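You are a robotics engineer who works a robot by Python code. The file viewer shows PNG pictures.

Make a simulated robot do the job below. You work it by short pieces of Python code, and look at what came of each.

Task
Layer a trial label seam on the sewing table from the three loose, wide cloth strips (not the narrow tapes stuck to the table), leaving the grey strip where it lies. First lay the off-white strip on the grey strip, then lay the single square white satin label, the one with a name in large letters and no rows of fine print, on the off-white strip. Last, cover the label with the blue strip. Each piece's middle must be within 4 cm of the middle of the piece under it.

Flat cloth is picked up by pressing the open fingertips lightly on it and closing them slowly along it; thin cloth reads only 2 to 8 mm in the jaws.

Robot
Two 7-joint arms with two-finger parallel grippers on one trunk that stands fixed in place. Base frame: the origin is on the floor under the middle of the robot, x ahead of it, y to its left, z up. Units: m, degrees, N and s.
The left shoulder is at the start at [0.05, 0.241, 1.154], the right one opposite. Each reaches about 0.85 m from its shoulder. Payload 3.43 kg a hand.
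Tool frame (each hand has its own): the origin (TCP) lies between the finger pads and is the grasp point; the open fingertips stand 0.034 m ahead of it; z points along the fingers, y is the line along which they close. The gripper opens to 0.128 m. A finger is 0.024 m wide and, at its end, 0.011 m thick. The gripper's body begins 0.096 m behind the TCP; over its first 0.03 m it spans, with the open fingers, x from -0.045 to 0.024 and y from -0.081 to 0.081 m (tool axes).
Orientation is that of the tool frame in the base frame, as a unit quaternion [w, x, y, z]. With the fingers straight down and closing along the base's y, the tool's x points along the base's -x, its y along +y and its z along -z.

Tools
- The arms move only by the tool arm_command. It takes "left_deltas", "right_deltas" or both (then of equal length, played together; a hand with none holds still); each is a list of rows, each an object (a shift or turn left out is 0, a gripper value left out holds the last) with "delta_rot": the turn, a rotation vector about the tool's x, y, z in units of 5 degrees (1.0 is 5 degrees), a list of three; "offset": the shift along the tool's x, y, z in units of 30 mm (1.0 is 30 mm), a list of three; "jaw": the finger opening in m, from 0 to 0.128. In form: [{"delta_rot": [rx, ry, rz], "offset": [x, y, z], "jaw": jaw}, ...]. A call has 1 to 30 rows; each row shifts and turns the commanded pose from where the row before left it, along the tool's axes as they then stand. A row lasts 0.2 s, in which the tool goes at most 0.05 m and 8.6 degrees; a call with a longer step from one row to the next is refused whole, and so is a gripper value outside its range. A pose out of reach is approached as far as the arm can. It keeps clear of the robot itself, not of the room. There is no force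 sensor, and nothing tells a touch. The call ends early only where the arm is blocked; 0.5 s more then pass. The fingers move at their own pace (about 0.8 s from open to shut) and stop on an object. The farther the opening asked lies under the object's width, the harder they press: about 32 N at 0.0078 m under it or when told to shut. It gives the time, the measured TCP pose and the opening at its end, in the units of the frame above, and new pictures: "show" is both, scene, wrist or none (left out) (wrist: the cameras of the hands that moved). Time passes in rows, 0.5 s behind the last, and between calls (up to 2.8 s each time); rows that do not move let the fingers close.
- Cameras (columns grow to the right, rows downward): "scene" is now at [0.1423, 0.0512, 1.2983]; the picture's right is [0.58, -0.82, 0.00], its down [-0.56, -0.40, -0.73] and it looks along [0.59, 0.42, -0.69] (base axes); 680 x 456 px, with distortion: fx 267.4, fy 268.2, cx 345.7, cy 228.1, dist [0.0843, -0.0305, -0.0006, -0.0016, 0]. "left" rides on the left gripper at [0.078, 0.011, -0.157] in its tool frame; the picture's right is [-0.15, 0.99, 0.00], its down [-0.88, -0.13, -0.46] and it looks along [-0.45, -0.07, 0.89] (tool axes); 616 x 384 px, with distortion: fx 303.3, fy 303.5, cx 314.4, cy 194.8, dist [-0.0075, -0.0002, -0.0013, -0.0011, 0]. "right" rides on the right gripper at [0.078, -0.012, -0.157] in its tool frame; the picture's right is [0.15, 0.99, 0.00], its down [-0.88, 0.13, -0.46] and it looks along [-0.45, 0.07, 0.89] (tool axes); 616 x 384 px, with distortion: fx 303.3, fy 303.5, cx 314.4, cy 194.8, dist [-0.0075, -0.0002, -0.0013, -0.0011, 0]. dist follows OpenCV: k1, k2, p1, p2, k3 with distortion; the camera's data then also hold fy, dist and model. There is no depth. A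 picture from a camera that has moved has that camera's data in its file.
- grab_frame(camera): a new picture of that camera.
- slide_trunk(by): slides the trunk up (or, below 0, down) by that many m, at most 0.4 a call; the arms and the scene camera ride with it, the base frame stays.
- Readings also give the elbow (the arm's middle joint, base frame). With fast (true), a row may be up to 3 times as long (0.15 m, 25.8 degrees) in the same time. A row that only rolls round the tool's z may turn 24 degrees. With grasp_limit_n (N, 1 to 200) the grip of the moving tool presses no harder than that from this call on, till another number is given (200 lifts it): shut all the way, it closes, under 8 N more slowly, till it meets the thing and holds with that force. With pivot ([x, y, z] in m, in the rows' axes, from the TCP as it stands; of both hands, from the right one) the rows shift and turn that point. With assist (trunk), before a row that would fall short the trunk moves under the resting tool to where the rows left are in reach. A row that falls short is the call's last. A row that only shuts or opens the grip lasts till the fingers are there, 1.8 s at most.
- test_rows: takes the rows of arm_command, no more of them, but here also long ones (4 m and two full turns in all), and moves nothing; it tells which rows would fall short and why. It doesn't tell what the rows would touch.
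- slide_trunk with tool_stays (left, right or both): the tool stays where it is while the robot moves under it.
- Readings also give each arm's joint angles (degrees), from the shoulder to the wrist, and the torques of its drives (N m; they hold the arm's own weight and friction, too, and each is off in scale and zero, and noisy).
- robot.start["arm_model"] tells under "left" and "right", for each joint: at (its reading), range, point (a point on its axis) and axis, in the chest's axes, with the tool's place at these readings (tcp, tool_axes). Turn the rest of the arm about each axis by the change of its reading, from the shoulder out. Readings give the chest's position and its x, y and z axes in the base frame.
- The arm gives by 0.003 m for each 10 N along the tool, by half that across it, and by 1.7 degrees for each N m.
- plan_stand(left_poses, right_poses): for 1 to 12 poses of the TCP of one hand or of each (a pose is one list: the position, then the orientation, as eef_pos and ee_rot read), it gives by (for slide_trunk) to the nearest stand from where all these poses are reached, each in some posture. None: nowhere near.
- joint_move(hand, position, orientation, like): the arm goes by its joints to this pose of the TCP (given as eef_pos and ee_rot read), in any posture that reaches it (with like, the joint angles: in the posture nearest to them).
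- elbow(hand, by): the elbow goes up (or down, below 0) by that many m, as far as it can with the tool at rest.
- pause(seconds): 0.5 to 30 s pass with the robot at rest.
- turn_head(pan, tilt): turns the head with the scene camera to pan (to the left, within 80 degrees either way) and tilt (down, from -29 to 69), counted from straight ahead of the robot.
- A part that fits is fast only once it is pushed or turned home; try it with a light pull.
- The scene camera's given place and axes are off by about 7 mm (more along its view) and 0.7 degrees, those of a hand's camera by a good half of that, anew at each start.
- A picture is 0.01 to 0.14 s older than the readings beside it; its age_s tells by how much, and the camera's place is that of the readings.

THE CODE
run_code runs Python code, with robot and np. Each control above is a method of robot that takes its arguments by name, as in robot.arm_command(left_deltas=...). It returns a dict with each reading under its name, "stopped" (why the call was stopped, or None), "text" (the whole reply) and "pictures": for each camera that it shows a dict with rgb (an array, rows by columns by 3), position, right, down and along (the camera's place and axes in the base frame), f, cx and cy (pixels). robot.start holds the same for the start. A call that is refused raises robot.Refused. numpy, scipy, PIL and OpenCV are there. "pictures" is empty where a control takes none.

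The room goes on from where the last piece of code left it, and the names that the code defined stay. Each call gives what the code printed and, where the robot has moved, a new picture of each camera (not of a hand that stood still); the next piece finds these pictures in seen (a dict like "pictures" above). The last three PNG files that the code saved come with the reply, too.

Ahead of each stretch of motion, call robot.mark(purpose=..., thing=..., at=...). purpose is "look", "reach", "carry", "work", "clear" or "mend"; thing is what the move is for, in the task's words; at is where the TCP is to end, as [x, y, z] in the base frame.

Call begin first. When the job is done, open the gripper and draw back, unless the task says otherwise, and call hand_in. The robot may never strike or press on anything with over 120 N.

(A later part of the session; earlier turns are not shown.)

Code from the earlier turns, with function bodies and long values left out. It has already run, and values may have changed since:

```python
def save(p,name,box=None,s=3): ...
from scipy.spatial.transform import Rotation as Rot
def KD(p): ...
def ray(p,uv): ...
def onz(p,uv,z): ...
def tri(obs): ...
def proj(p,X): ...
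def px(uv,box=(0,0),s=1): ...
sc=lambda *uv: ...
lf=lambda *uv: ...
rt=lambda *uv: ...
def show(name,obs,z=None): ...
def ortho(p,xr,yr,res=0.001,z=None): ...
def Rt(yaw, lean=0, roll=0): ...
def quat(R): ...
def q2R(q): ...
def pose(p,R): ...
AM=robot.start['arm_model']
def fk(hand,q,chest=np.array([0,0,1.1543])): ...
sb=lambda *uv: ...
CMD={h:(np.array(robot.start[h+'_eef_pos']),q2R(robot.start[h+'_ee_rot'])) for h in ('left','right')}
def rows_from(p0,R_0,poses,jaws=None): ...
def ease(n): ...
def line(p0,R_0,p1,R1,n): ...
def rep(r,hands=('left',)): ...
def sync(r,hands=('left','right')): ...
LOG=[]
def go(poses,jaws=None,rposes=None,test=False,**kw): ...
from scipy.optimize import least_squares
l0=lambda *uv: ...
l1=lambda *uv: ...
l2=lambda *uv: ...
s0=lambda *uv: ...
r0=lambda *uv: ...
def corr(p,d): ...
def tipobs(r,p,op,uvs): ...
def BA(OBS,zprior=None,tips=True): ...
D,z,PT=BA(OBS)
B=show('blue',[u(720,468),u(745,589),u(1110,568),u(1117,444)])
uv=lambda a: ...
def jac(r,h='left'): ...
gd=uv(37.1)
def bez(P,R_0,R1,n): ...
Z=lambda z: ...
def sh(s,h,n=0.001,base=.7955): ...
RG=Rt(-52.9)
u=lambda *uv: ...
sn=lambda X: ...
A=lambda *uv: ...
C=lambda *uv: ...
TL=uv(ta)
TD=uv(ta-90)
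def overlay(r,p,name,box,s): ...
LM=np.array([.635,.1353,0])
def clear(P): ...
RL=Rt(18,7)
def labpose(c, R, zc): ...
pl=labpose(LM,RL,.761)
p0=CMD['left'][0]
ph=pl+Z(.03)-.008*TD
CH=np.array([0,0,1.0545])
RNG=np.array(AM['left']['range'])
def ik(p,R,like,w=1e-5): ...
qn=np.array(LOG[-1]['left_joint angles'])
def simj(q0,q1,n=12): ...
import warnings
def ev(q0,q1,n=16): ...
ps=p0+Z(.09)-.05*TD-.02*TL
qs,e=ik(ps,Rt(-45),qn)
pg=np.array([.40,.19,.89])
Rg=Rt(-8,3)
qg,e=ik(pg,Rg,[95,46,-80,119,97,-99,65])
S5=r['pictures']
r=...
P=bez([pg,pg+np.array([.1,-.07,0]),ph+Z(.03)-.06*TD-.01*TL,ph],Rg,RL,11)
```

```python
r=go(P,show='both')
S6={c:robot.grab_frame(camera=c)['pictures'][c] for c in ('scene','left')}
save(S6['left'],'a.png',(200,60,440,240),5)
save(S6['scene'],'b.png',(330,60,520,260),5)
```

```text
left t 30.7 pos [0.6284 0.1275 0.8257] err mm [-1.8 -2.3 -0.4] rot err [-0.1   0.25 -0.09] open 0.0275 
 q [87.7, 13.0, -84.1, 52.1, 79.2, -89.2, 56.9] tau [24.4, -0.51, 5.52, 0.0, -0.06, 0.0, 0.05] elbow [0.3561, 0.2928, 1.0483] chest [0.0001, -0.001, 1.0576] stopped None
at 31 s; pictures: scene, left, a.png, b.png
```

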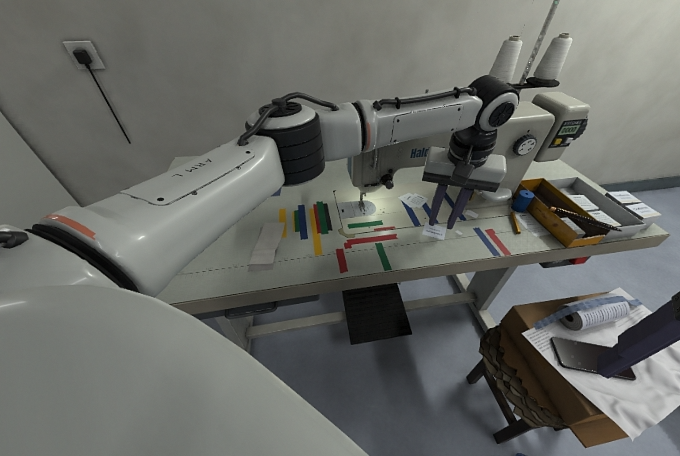

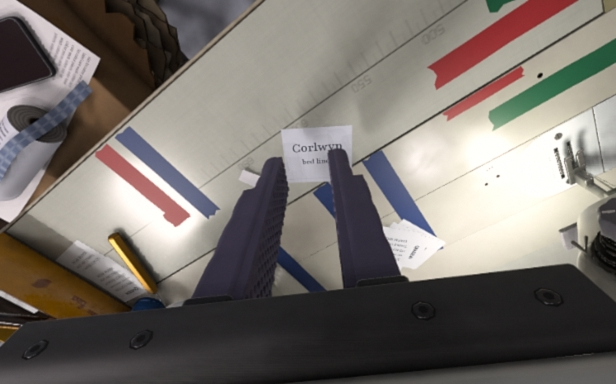

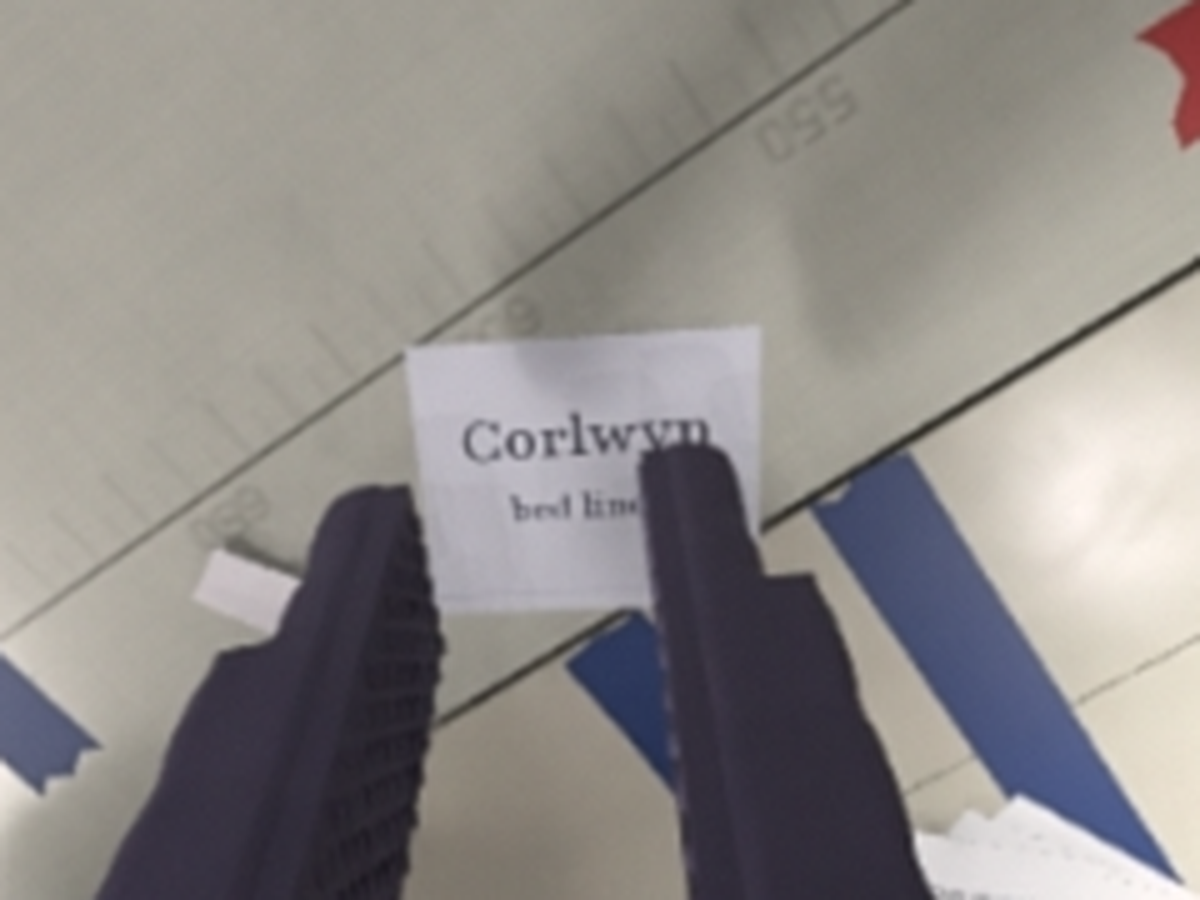

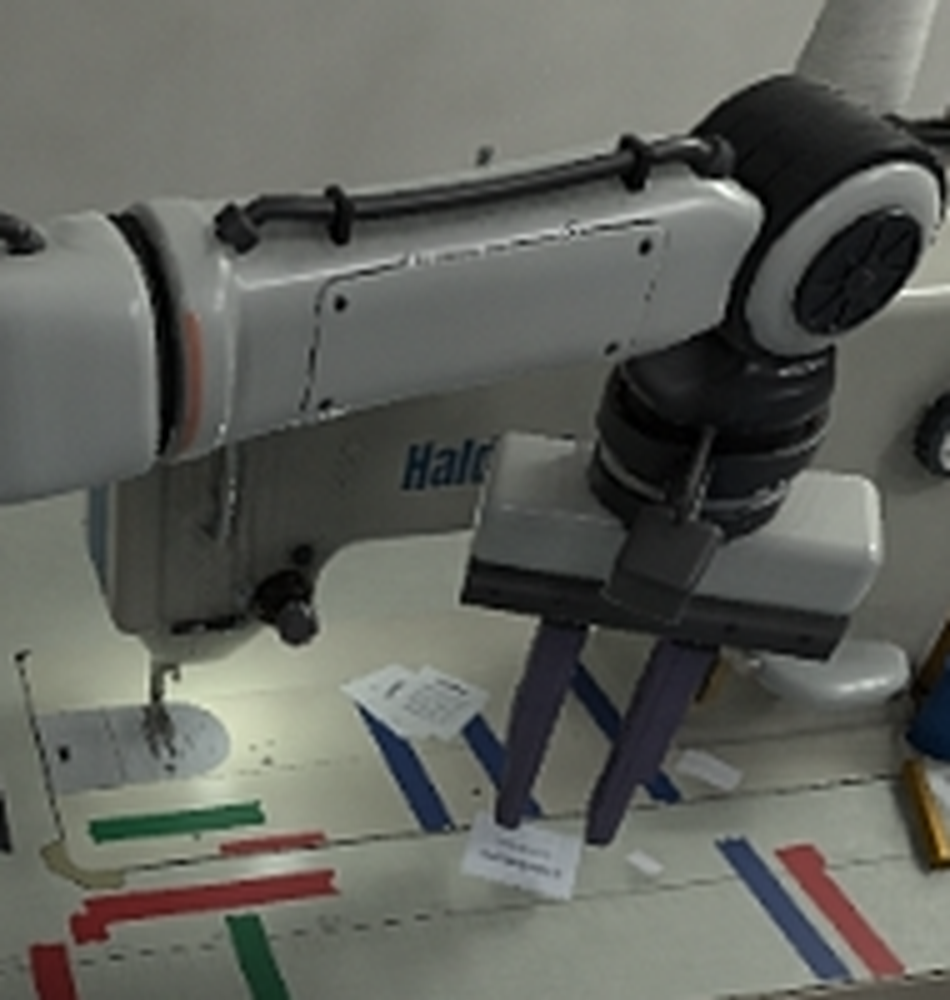

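```python
Lc=corr(S6['left'],D['L']);u=lambda *uv:(Lc,px(uv,(200,60),5))
LB2=show('label',[u(405,349),u(761,324),u(757,600),u(438,614)],.761)
a,b=LB2[0],LB2[1];t=(b-a)/np.linalg.norm(b-a);nn=np.array([t[1],-t[0],0]);wd=(onz(*u(540,610),.761)-a)@nn
LM2=(a+b)/2+nn*wd/2;print(LM2,wd,np.degrees(np.arctan2(t[1],t[0])))
CMD['left']=(CMD['left'][0]+np.array([-.0015,-.0015,0]),CMD['left'][1])
RL=Rt(17,7);pl=labpose(LM2,RL,.761);print(pl,clear([(pl,RL)]))
pc=CMD['left'][0]
r=go(bez([pc,pl+Z(.018),pl+Z(.001)],CMD['left'][1],RL,5),show='wrist')
save(r['pictures']['left'],'a.png',(200,60,440,240),5)
```

```text
label [[0.6199, 0.108], [0.6079, 0.1564], [0.6514, 0.1666], [0.6621, 0.118]] mid [0.6353 0.1372 0.761 ] sides [0.0434, 0.0499, 0.0447, 0.0498] ang [-166.7, 103.9, 13.1, -77.6]
[0.63518128 0.13747279 0.761     ] 0.04392052677853867 103.90119972758652
[0.63592189 0.13769922 0.79608713] [0.011]
left t 32.0 pos [0.637  0.1381 0.7974] err mm [1.1 0.4 0.3] rot err [-0.22 -0.1  -0.16] open 0.0275 
 q [85.2, 12.8, -84.6, 49.5, 77.6, -86.2, 53.8] tau [24.82, -0.77, 5.06, -0.03, -0.12, 0.17, -0.03] elbow [0.3533, 0.2897, 1.034] chest [0.0001, -0.001, 1.0576] stopped None
at 32 s; pictures: scene, left, a.png
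```

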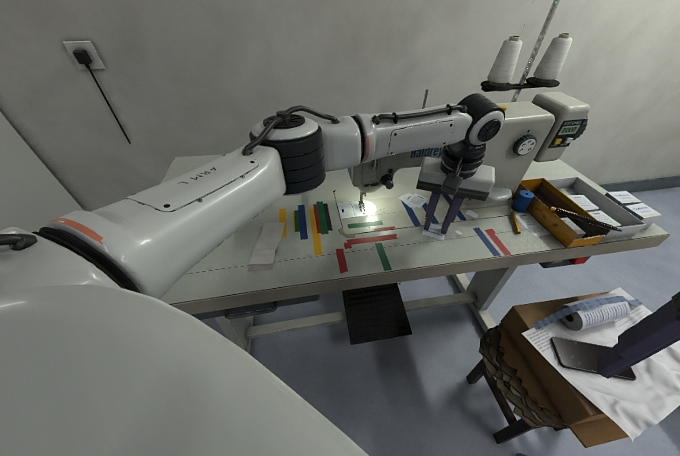

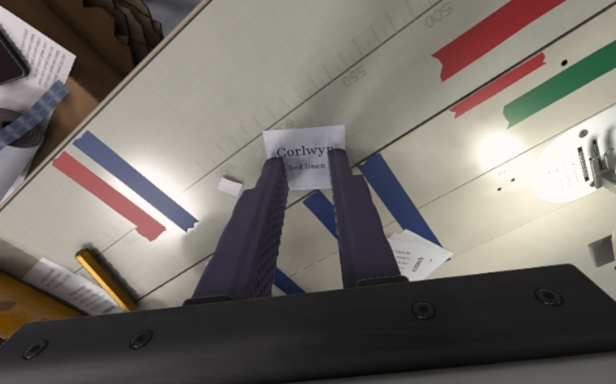

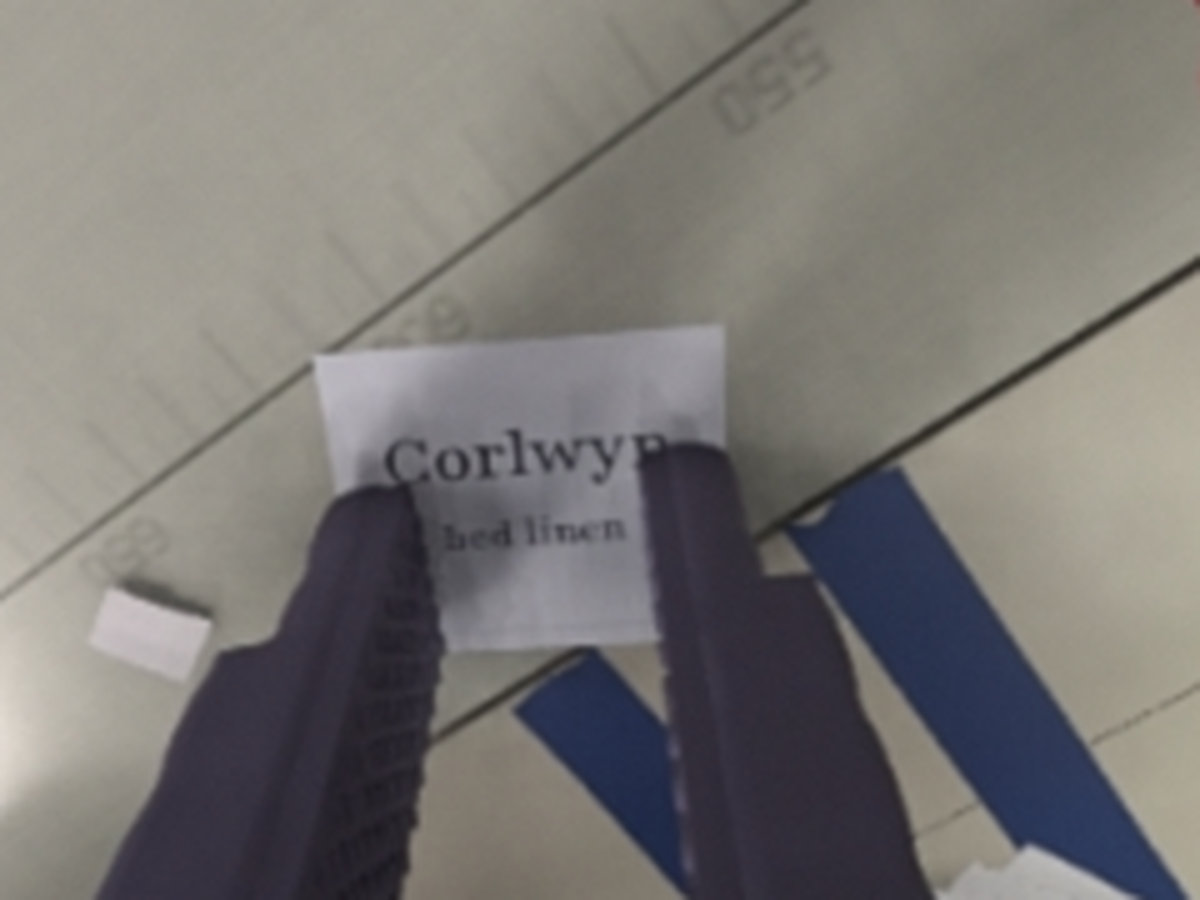

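```python
t0=r['left_joint torques'][0];J=jac(r)[:,2]
pp=pl+np.array([-.0007,-.0012,-.002])
r=go(line(*CMD['left'],pp,RL,2),show='wrist')
f=(t0-r['left_joint torques'][0])/J[0];print('force',f)
if f>2.5:
    r=go([CMD['left']]*8,list(np.linspace(.023,0,6))+[0,0],show='both')
save(r['pictures']['left'],'a.png',(200,60,440,240),5)
```

```text
left t 32.7 pos [0.6366 0.1374 0.7958] err mm [1.4 0.9 1.7] rot err [-0.09 -0.2  -0.16] open 0.0275 
 q [85.0, 12.8, -84.5, 49.5, 77.5, -86.0, 53.8] tau [21.36, -1.2, 4.17, 0.15, -0.18, 0.33, -0.09] elbow [0.3556, 0.2916, 1.0314] chest [-0.0002, -0.001, 1.0576] stopped None
force 5.895187847440016
left t 35.9 pos [0.6366 0.1365 0.7963] err mm [1.4 0.  2.2] rot err [ 0.03 -0.18 -0.06] open 0.0018 
 q [84.9, 12.8, -84.3, 49.4, 77.6, -85.9, 53.6] tau [22.11, 0.05, 4.0, 0.2, 0.04, 0.13, -0.02] elbow [0.3558, 0.2907, 1.0319] chest [-0.0002, -0.0011, 1.0576] stopped None
at 36 s; pictures: scene, left, a.png
```

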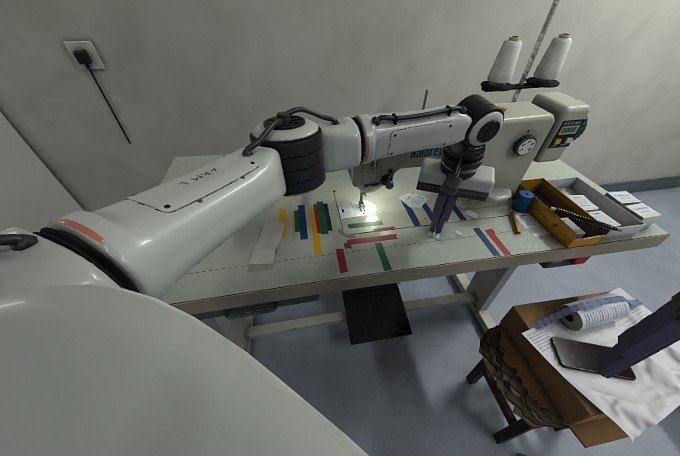

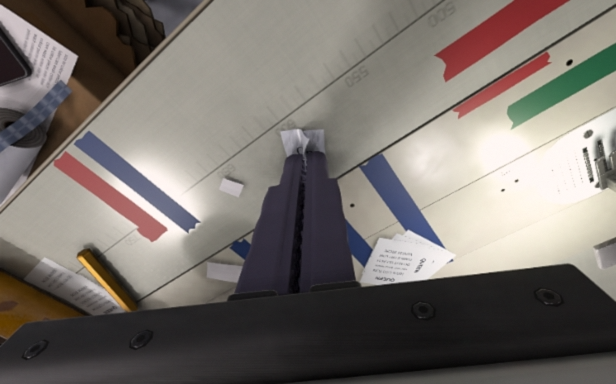

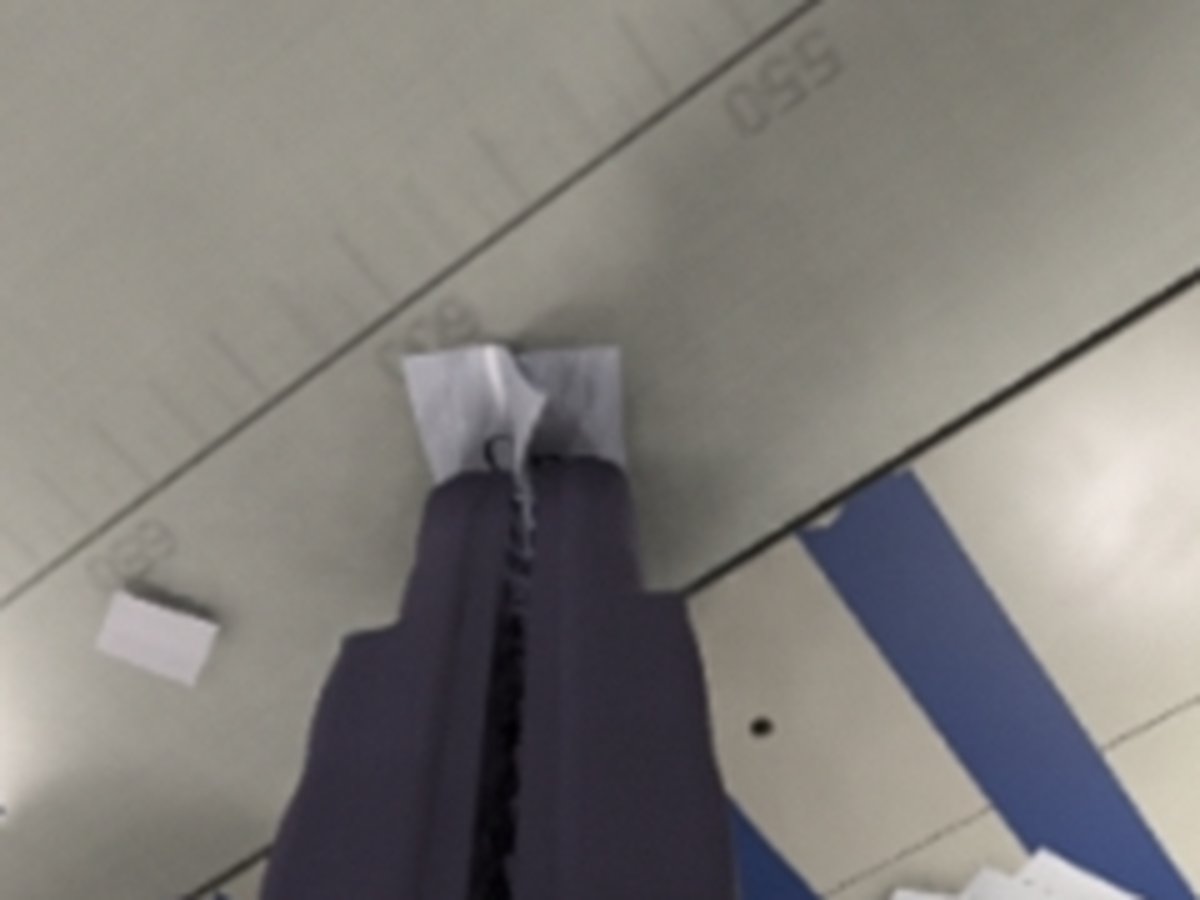

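```python
Lc=corr(S5['left'],D['L']);u=lambda *uv:(Lc,px(uv,(150,20),3.5))
W2=show('white',[u(617,160),u(618,365),u(1104,394),u(1144,197)],.762)
G2=show('grey',[u(543,168),u(563,369),u(1089,165)],.761)
WM=W2.mean(0)*[1,1,0];print(sn(WM),[sn(g) for g in G2])
RP=Rt(-52.5,7)
pc=CMD['left'][0];pt=WM+Z(.818)
robot.mark(purpose='carry',thing='square white satin label',at=[float(v) for v in WM+Z(.80)])
P=[(pc+Z(.006),RL)]+bez([pc+Z(.006),pc+Z(.07)-.04*TD,pc+Z(.06)-.2*TD+.08*TL,pt+Z(.05)-.13*TD-.12*TL,pt+Z(.05)-.01*TD,pt],RL,RP,17)
print(clear(P));t=go(P,test=True)
if 'every row' in t['text'] and clear(P)[1:].min()>.012:
    r=go(P,show='both')
    save(r['pictures']['left'],'a.png',(150,40,520,280),3.5)
    save(r['pictures']['scene'],'b.png',(220,170,330,280),8)
```

```text
white [[0.3135, 0.416], [0.3436, 0.3777], [0.4501, 0.4482], [0.4204, 0.4862]] mid [0.3819 0.432  0.762 ] sides [0.1278, 0.0487, 0.1277, 0.0482] ang [-146.7, -51.9, 33.5, 128.1]
grey [[0.3005, 0.404], [0.333, 0.3682], [0.4046, 0.4831]] mid [0.346  0.4185 0.761 ] sides [0.1307, 0.0483, 0.1354] ang [-142.7, -47.8, 58.1]
[ 0.0017 -0.0021] [array([-0.08  ,  0.0246]), array([-0.0758, -0.0236]), array([0.0507, 0.0249])]
[0.013 0.018 0.019 0.03  0.047 0.059 0.065 0.065 0.069 0.078 0.081 0.091
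 0.106 0.122 0.134 0.147 0.157 0.161]
every row is in reach
left t 39.9 pos [0.3816 0.4351 0.818 ] err mm [-0.3  3.1  0. ] rot err [ 0.13  0.28 -0.2 ] open 0.0018 
 q [77.7, 88.3, -78.4, 110.3, 92.9, -83.7, -30.4] tau [9.47, 3.04, 6.39, 0.25, -0.02, 0.26, 0.02] elbow [0.0806, 0.5518, 1.0561] chest [0.0002, -0.0009, 1.0576] stopped None
at 40 s; pictures: scene, left, a.png, b.png
```

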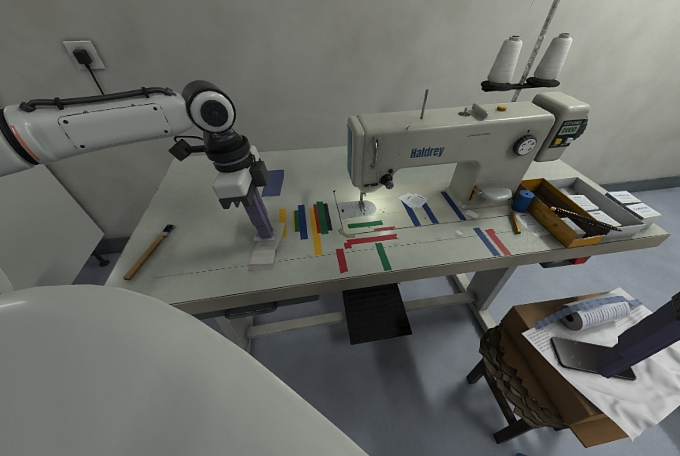

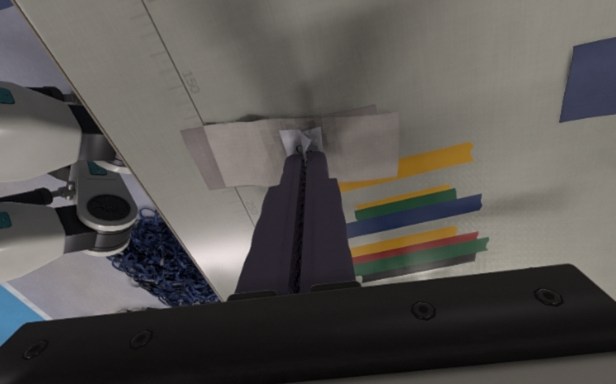

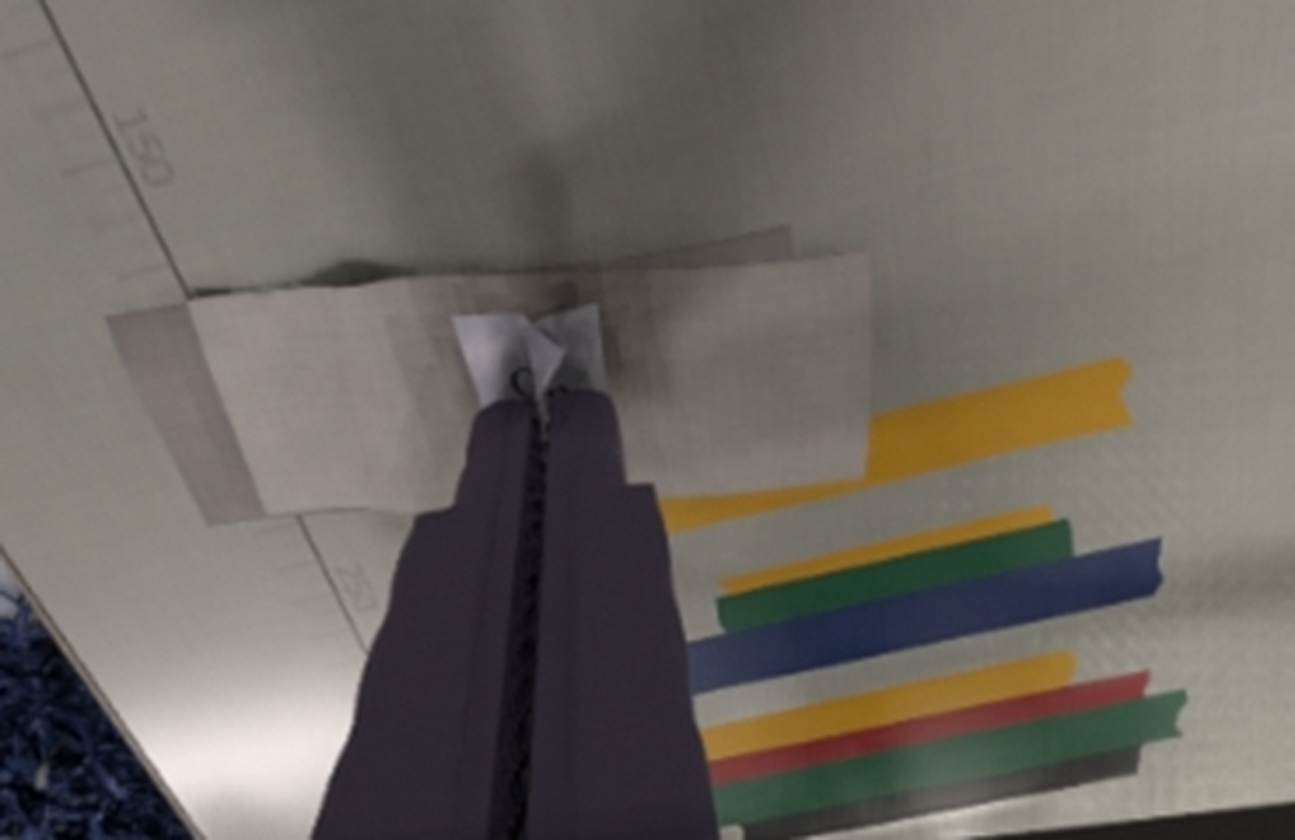

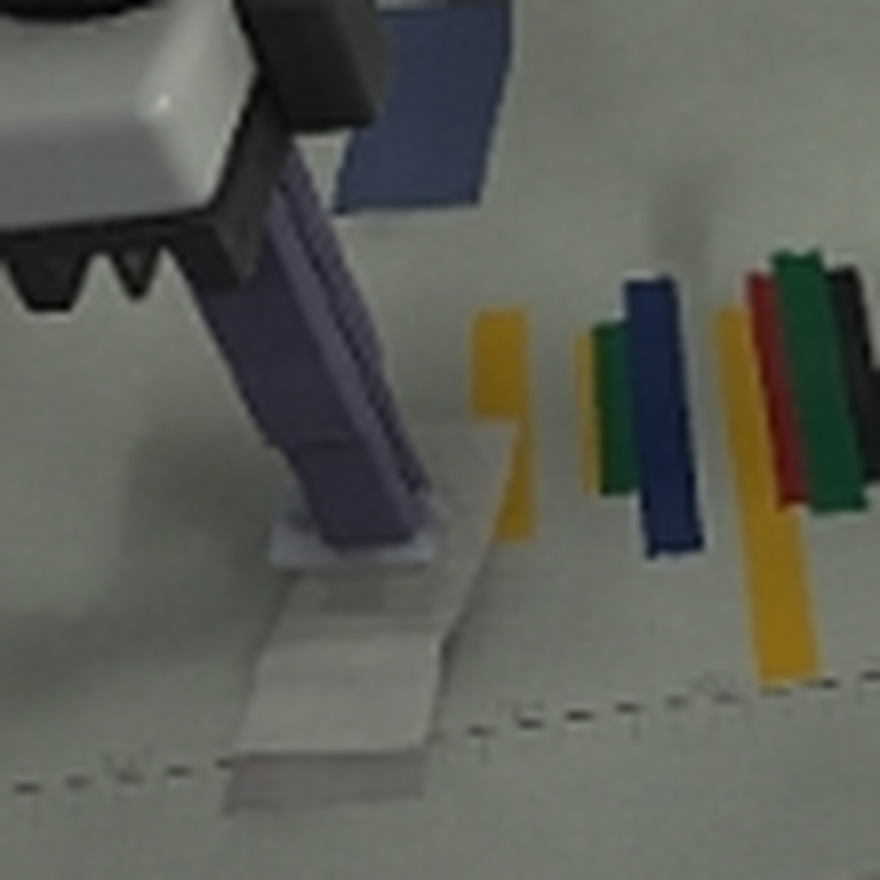

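```python
pd=WM+np.array([0,-.0025,.7995])
P=line(*CMD['left'],pd,RP,4)
r=go(P+[P[-1]]*5,[None]*4+[.008,.014,.02,.027,.034],show='both')
save(r['pictures']['left'],'a.png',(150,40,520,280),3.5)
save(r['pictures']['scene'],'b.png',(220,170,330,280),8)
```

```text
left t 42.9 pos [0.3832 0.431  0.7992] err mm [ 1.3  1.5 -0.3] rot err [-0.01  0.23  0.07] open 0.0344 
 q [75.7, 87.8, -79.7, 110.3, 91.6, -80.4, -30.4] tau [9.93, 3.59, 6.46, -0.14, 0.09, 0.23, 0.0] elbow [0.0823, 0.548, 1.0541] chest [0.0001, -0.001, 1.0576] stopped None
at 43 s; pictures: scene, left, a.png, b.png
```

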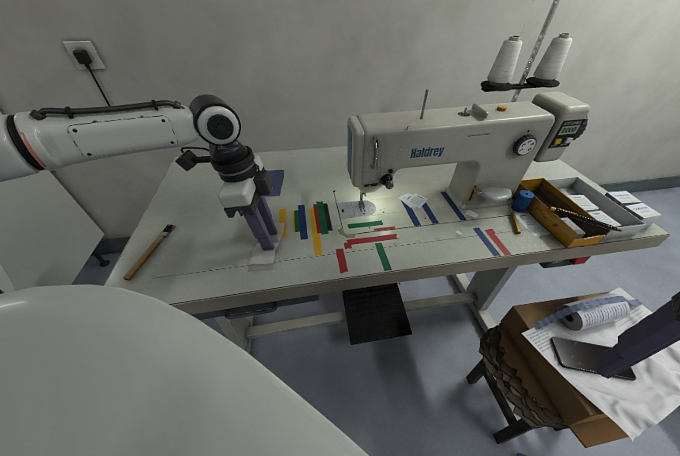

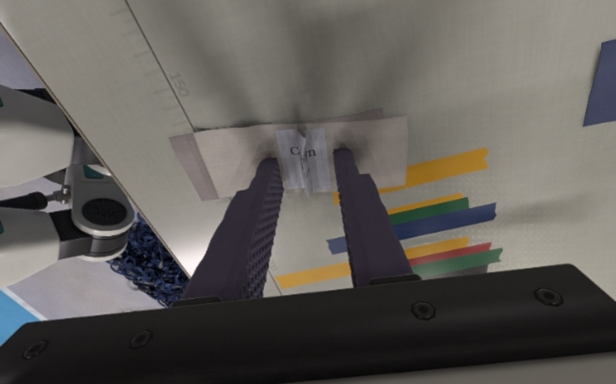

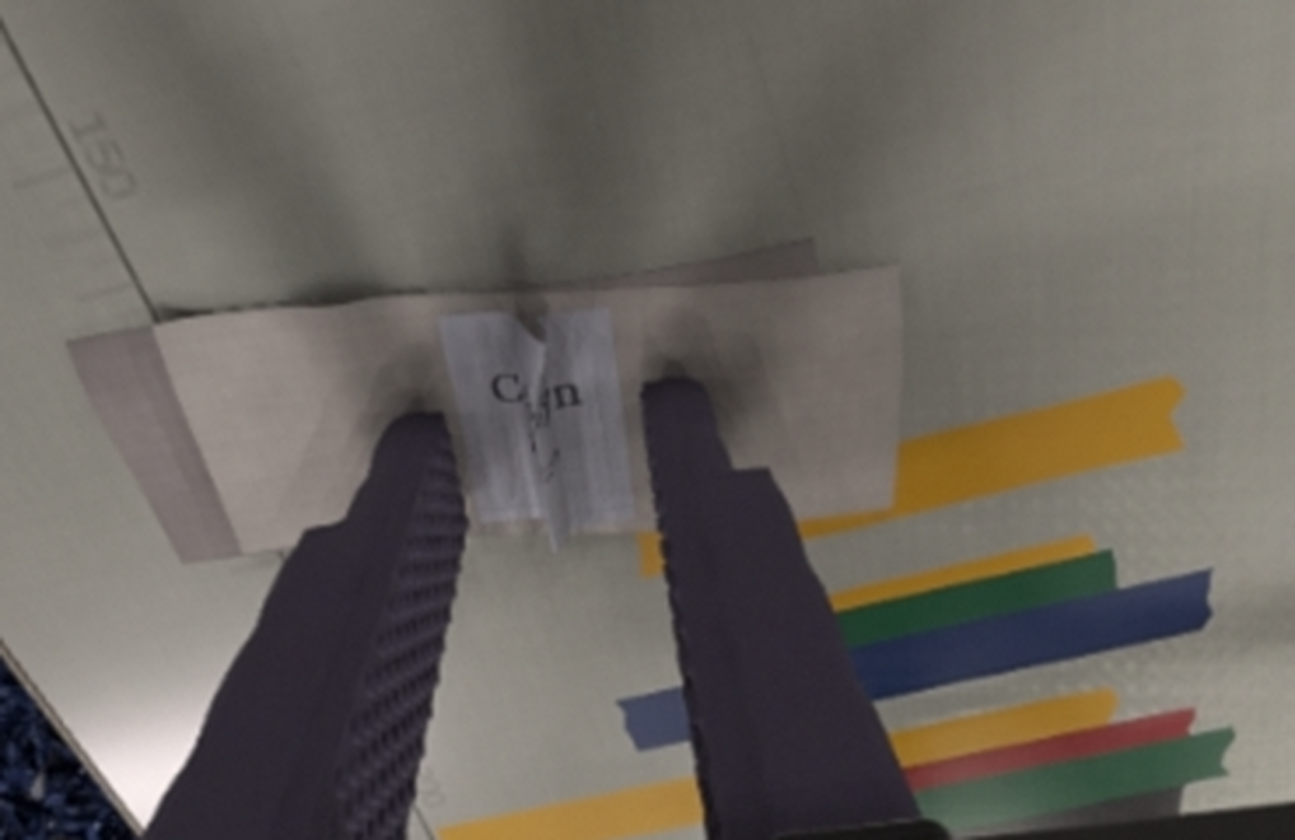

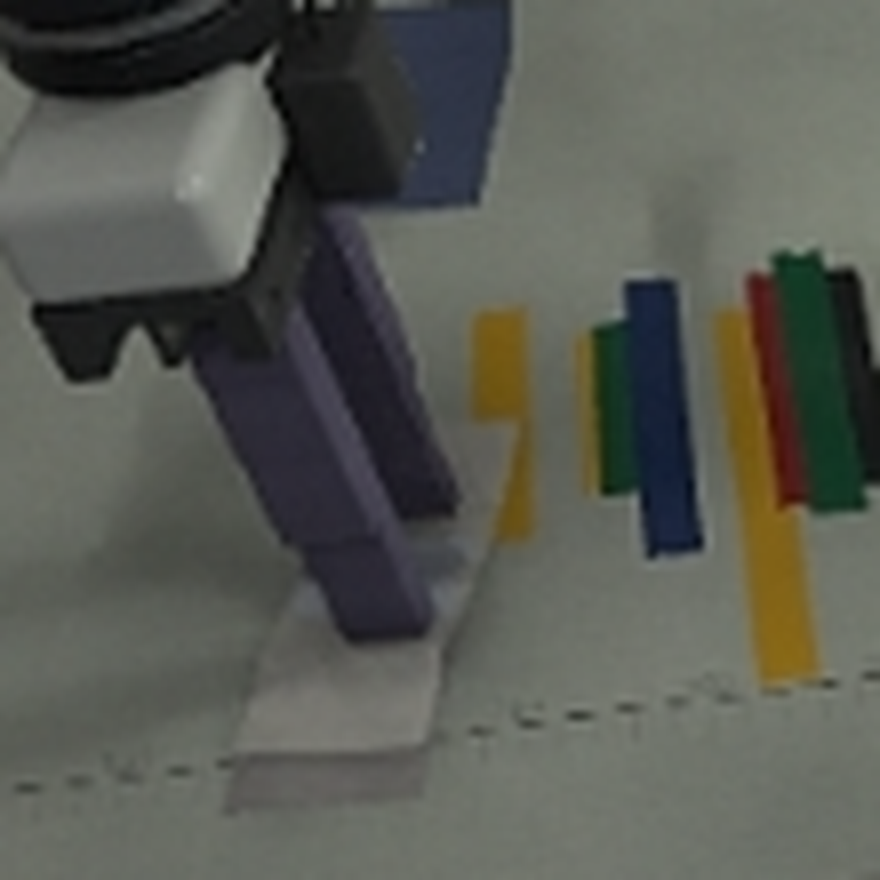

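```python
yd=RP[:,1]
pq=pd.copy();pq[2]=.7958
robot.mark(purpose='work',thing='square white satin label (smooth out the crease)',at=[float(v) for v in pq+.007*yd])
P=[(pd+Z(.003),RP),(pd+Z(.004),RP),(pd+Z(.004),RP),(pd+Z(.004),RP),(pd+Z(.001),RP),(pq,RP)]
r=go(P,[None,.02,.009,.009,None,None],show='wrist')
save(r['pictures']['left'],'a.png',(220,80,400,220),6)
```

```text
left t 44.7 pos [0.383  0.4307 0.7969] err mm [1.1 1.2 1.1] rot err [0.04 0.08 0.06] open 0.0087 
 q [75.2, 87.9, -79.6, 110.3, 91.5, -80.1, -30.5] tau [7.85, 2.9, 5.54, -0.23, -0.1, 0.3, 0.03] elbow [0.0823, 0.548, 1.0541] chest [-0.0001, -0.0012, 1.0577] stopped None
at 45 s; pictures: scene, left, a.png
```

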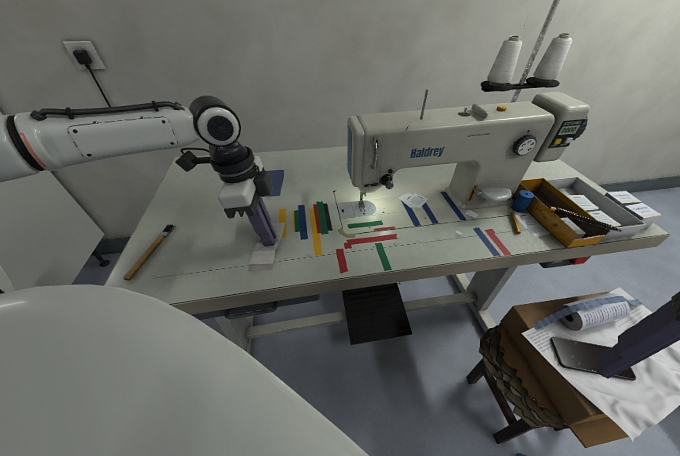

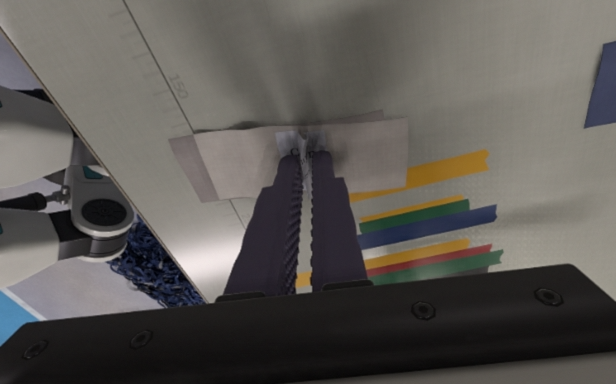

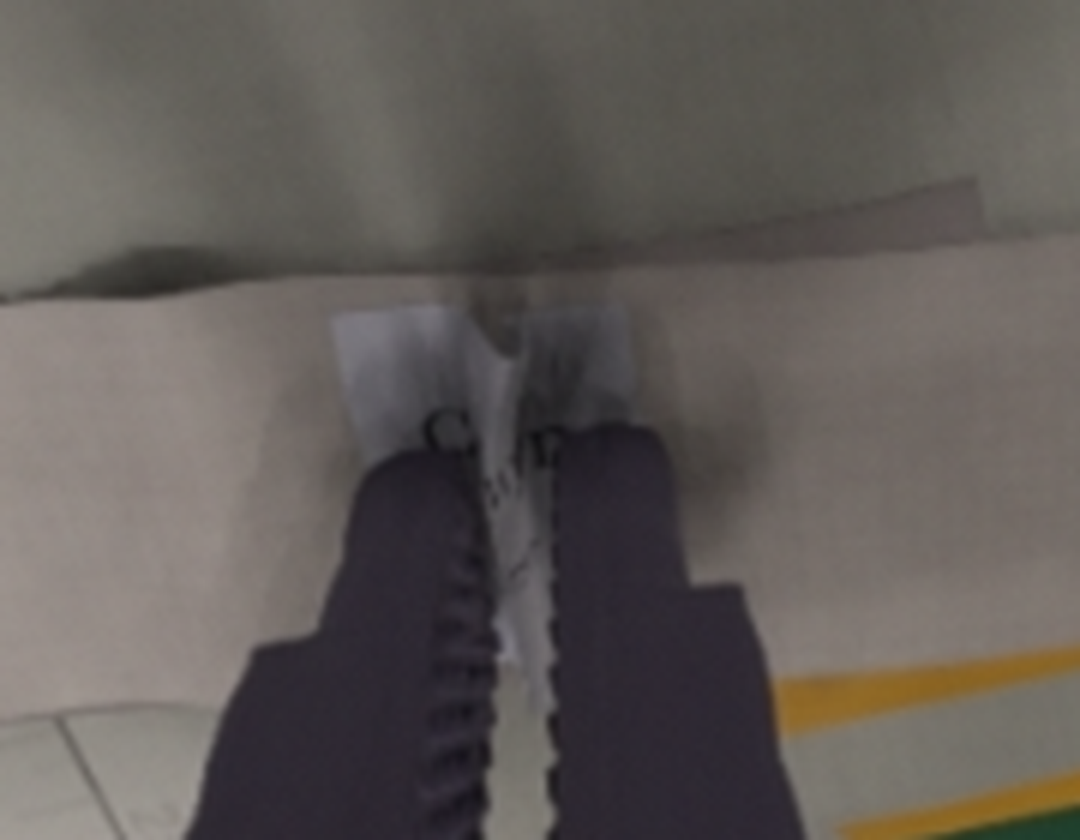

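```python
pq2=pq+Z(.0004)
ss=[0,.0012,.0026,.004,.0054,.0068]
r=go([(pq2+s*yd,RP) for s in ss],[.0138,.0186,.0234,.0282,.033,.033],show='both')
save(r['pictures']['left'],'a.png',(150,40,520,280),3.5)
save(r['pictures']['scene'],'b.png',(220,170,330,280),8)
```

```text
left t 46.8 pos [0.3886 0.4352 0.7958] err mm [ 1.3  1.5 -0.4] rot err [-0.01  0.23  0.07] open 0.0335 
 q [75.2, 87.0, -79.4, 108.6, 91.6, -80.4, -31.2] tau [9.37, 2.65, 5.78, -0.23, -0.23, 0.21, -0.06] elbow [0.0894, 0.5506, 1.0506] chest [-0.0001, -0.0012, 1.0577] stopped None
at 47 s; pictures: scene, left, a.png, b.png
```

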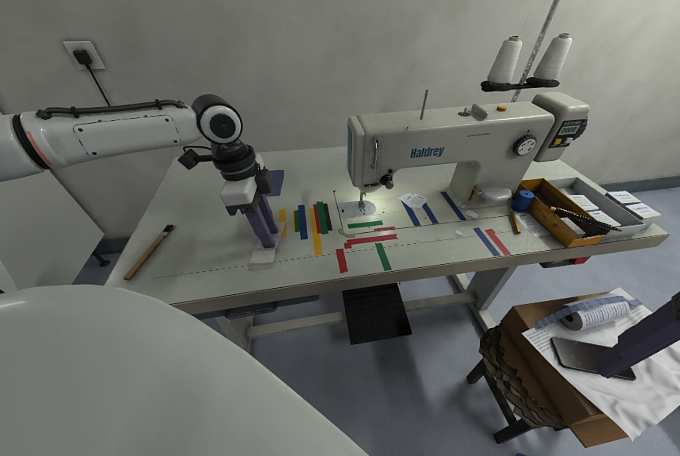

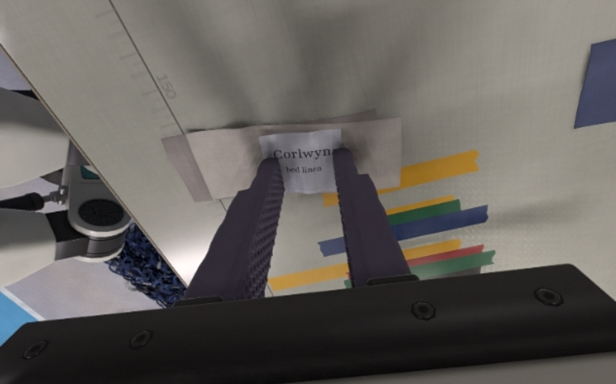

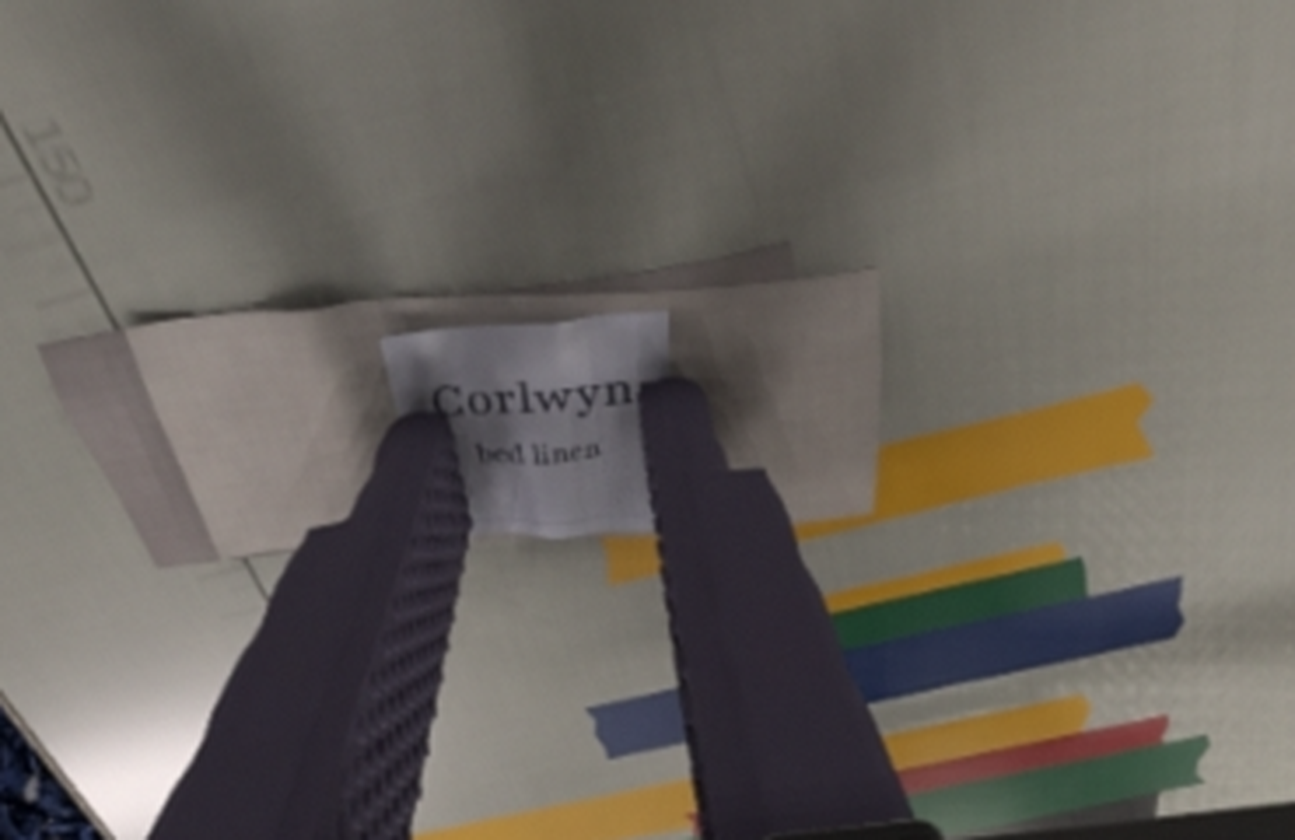

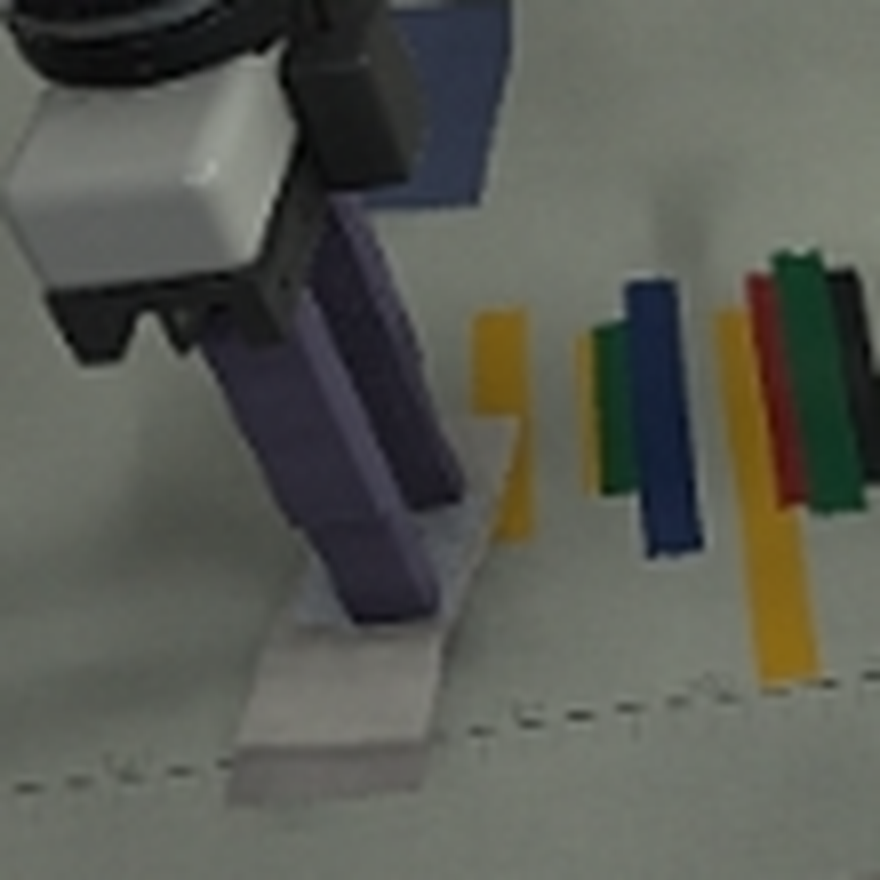

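```python
Lc=corr(r['pictures']['left'],D['L'])
print('blue near corners',onz(Lc,(590,45),.761).round(4),onz(Lc,(574,127),.761).round(4),B[:2].round(4))
BM=B.mean(0)*[1,1,0];bd=uv(39.7);gb=BM-.039*bd;RB=Rt(-50.3)
pc=CMD['left'][0]
robot.mark(purpose='clear',thing='square white satin label',at=[float(v) for v in pc+Z(.04)])
P1=[(pc+Z(.004),RP),(pc+Z(.014),RP),(pc+Z(.028)+.003*gd,RP),(pc+Z(.04)+.012*gd,RP)]
P2=bez([P1[-1][0],pc+Z(.06)+.05*gd,gb+Z(.86)-.01*bd,gb+Z(.799)],RP,RB,10)
t=go(P1+P2,test=True)
if 'every row' in t['text']:
    r=go(P1,show='both');S7=r['pictures']
    save(S7['left'],'a.png',(130,40,500,280),3.5)
    robot.mark(purpose='reach',thing='blue strip',at=[float(v) for v in gb+Z(.795)])
    r=go(P2,[None]*3+[.030]*7,show='both')
    save(r['pictures']['left'],'b.png',(200,60,520,260),4)
    save(r['pictures']['scene'],'c.png',(220,170,330,280),8)
```

```text
blue near corners [0.4863 0.5687 0.761 ] [0.52   0.5355 0.761 ] [[0.4878 0.5712 0.759 ]
 [0.5221 0.5358 0.759 ]]
every row is in reach
left t 47.9 pos [0.3978 0.4414 0.8381] err mm [0.9 0.5 1.9] rot err [0.04 0.08 0.06] open 0.0332 
 q [78.5, 85.8, -75.2, 106.0, 93.9, -87.6, -32.5] tau [10.85, 2.39, 6.55, -0.38, 0.0, 0.12, 0.04] elbow [0.0923, 0.5492, 1.0552] chest [0.0002, -0.001, 1.0576] stopped None
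left t 50.3 pos [0.5259 0.5714 0.799 ] err mm [0.2 0.7 0. ] rot err [ 0.06 -0.15 -0.25] open 0.0306 
 q [84.1, 56.6, -81.8, 44.7, 85.4, -90.1, -62.2] tau [18.76, 2.37, 4.71, 0.06, -0.1, 0.16, 0.11] elbow [0.2357, 0.4894, 1.0382] chest [-0.0004, 0.0007, 1.0532] stopped None
at 50 s; pictures: scene, left, a.png, b.png, c.png
```

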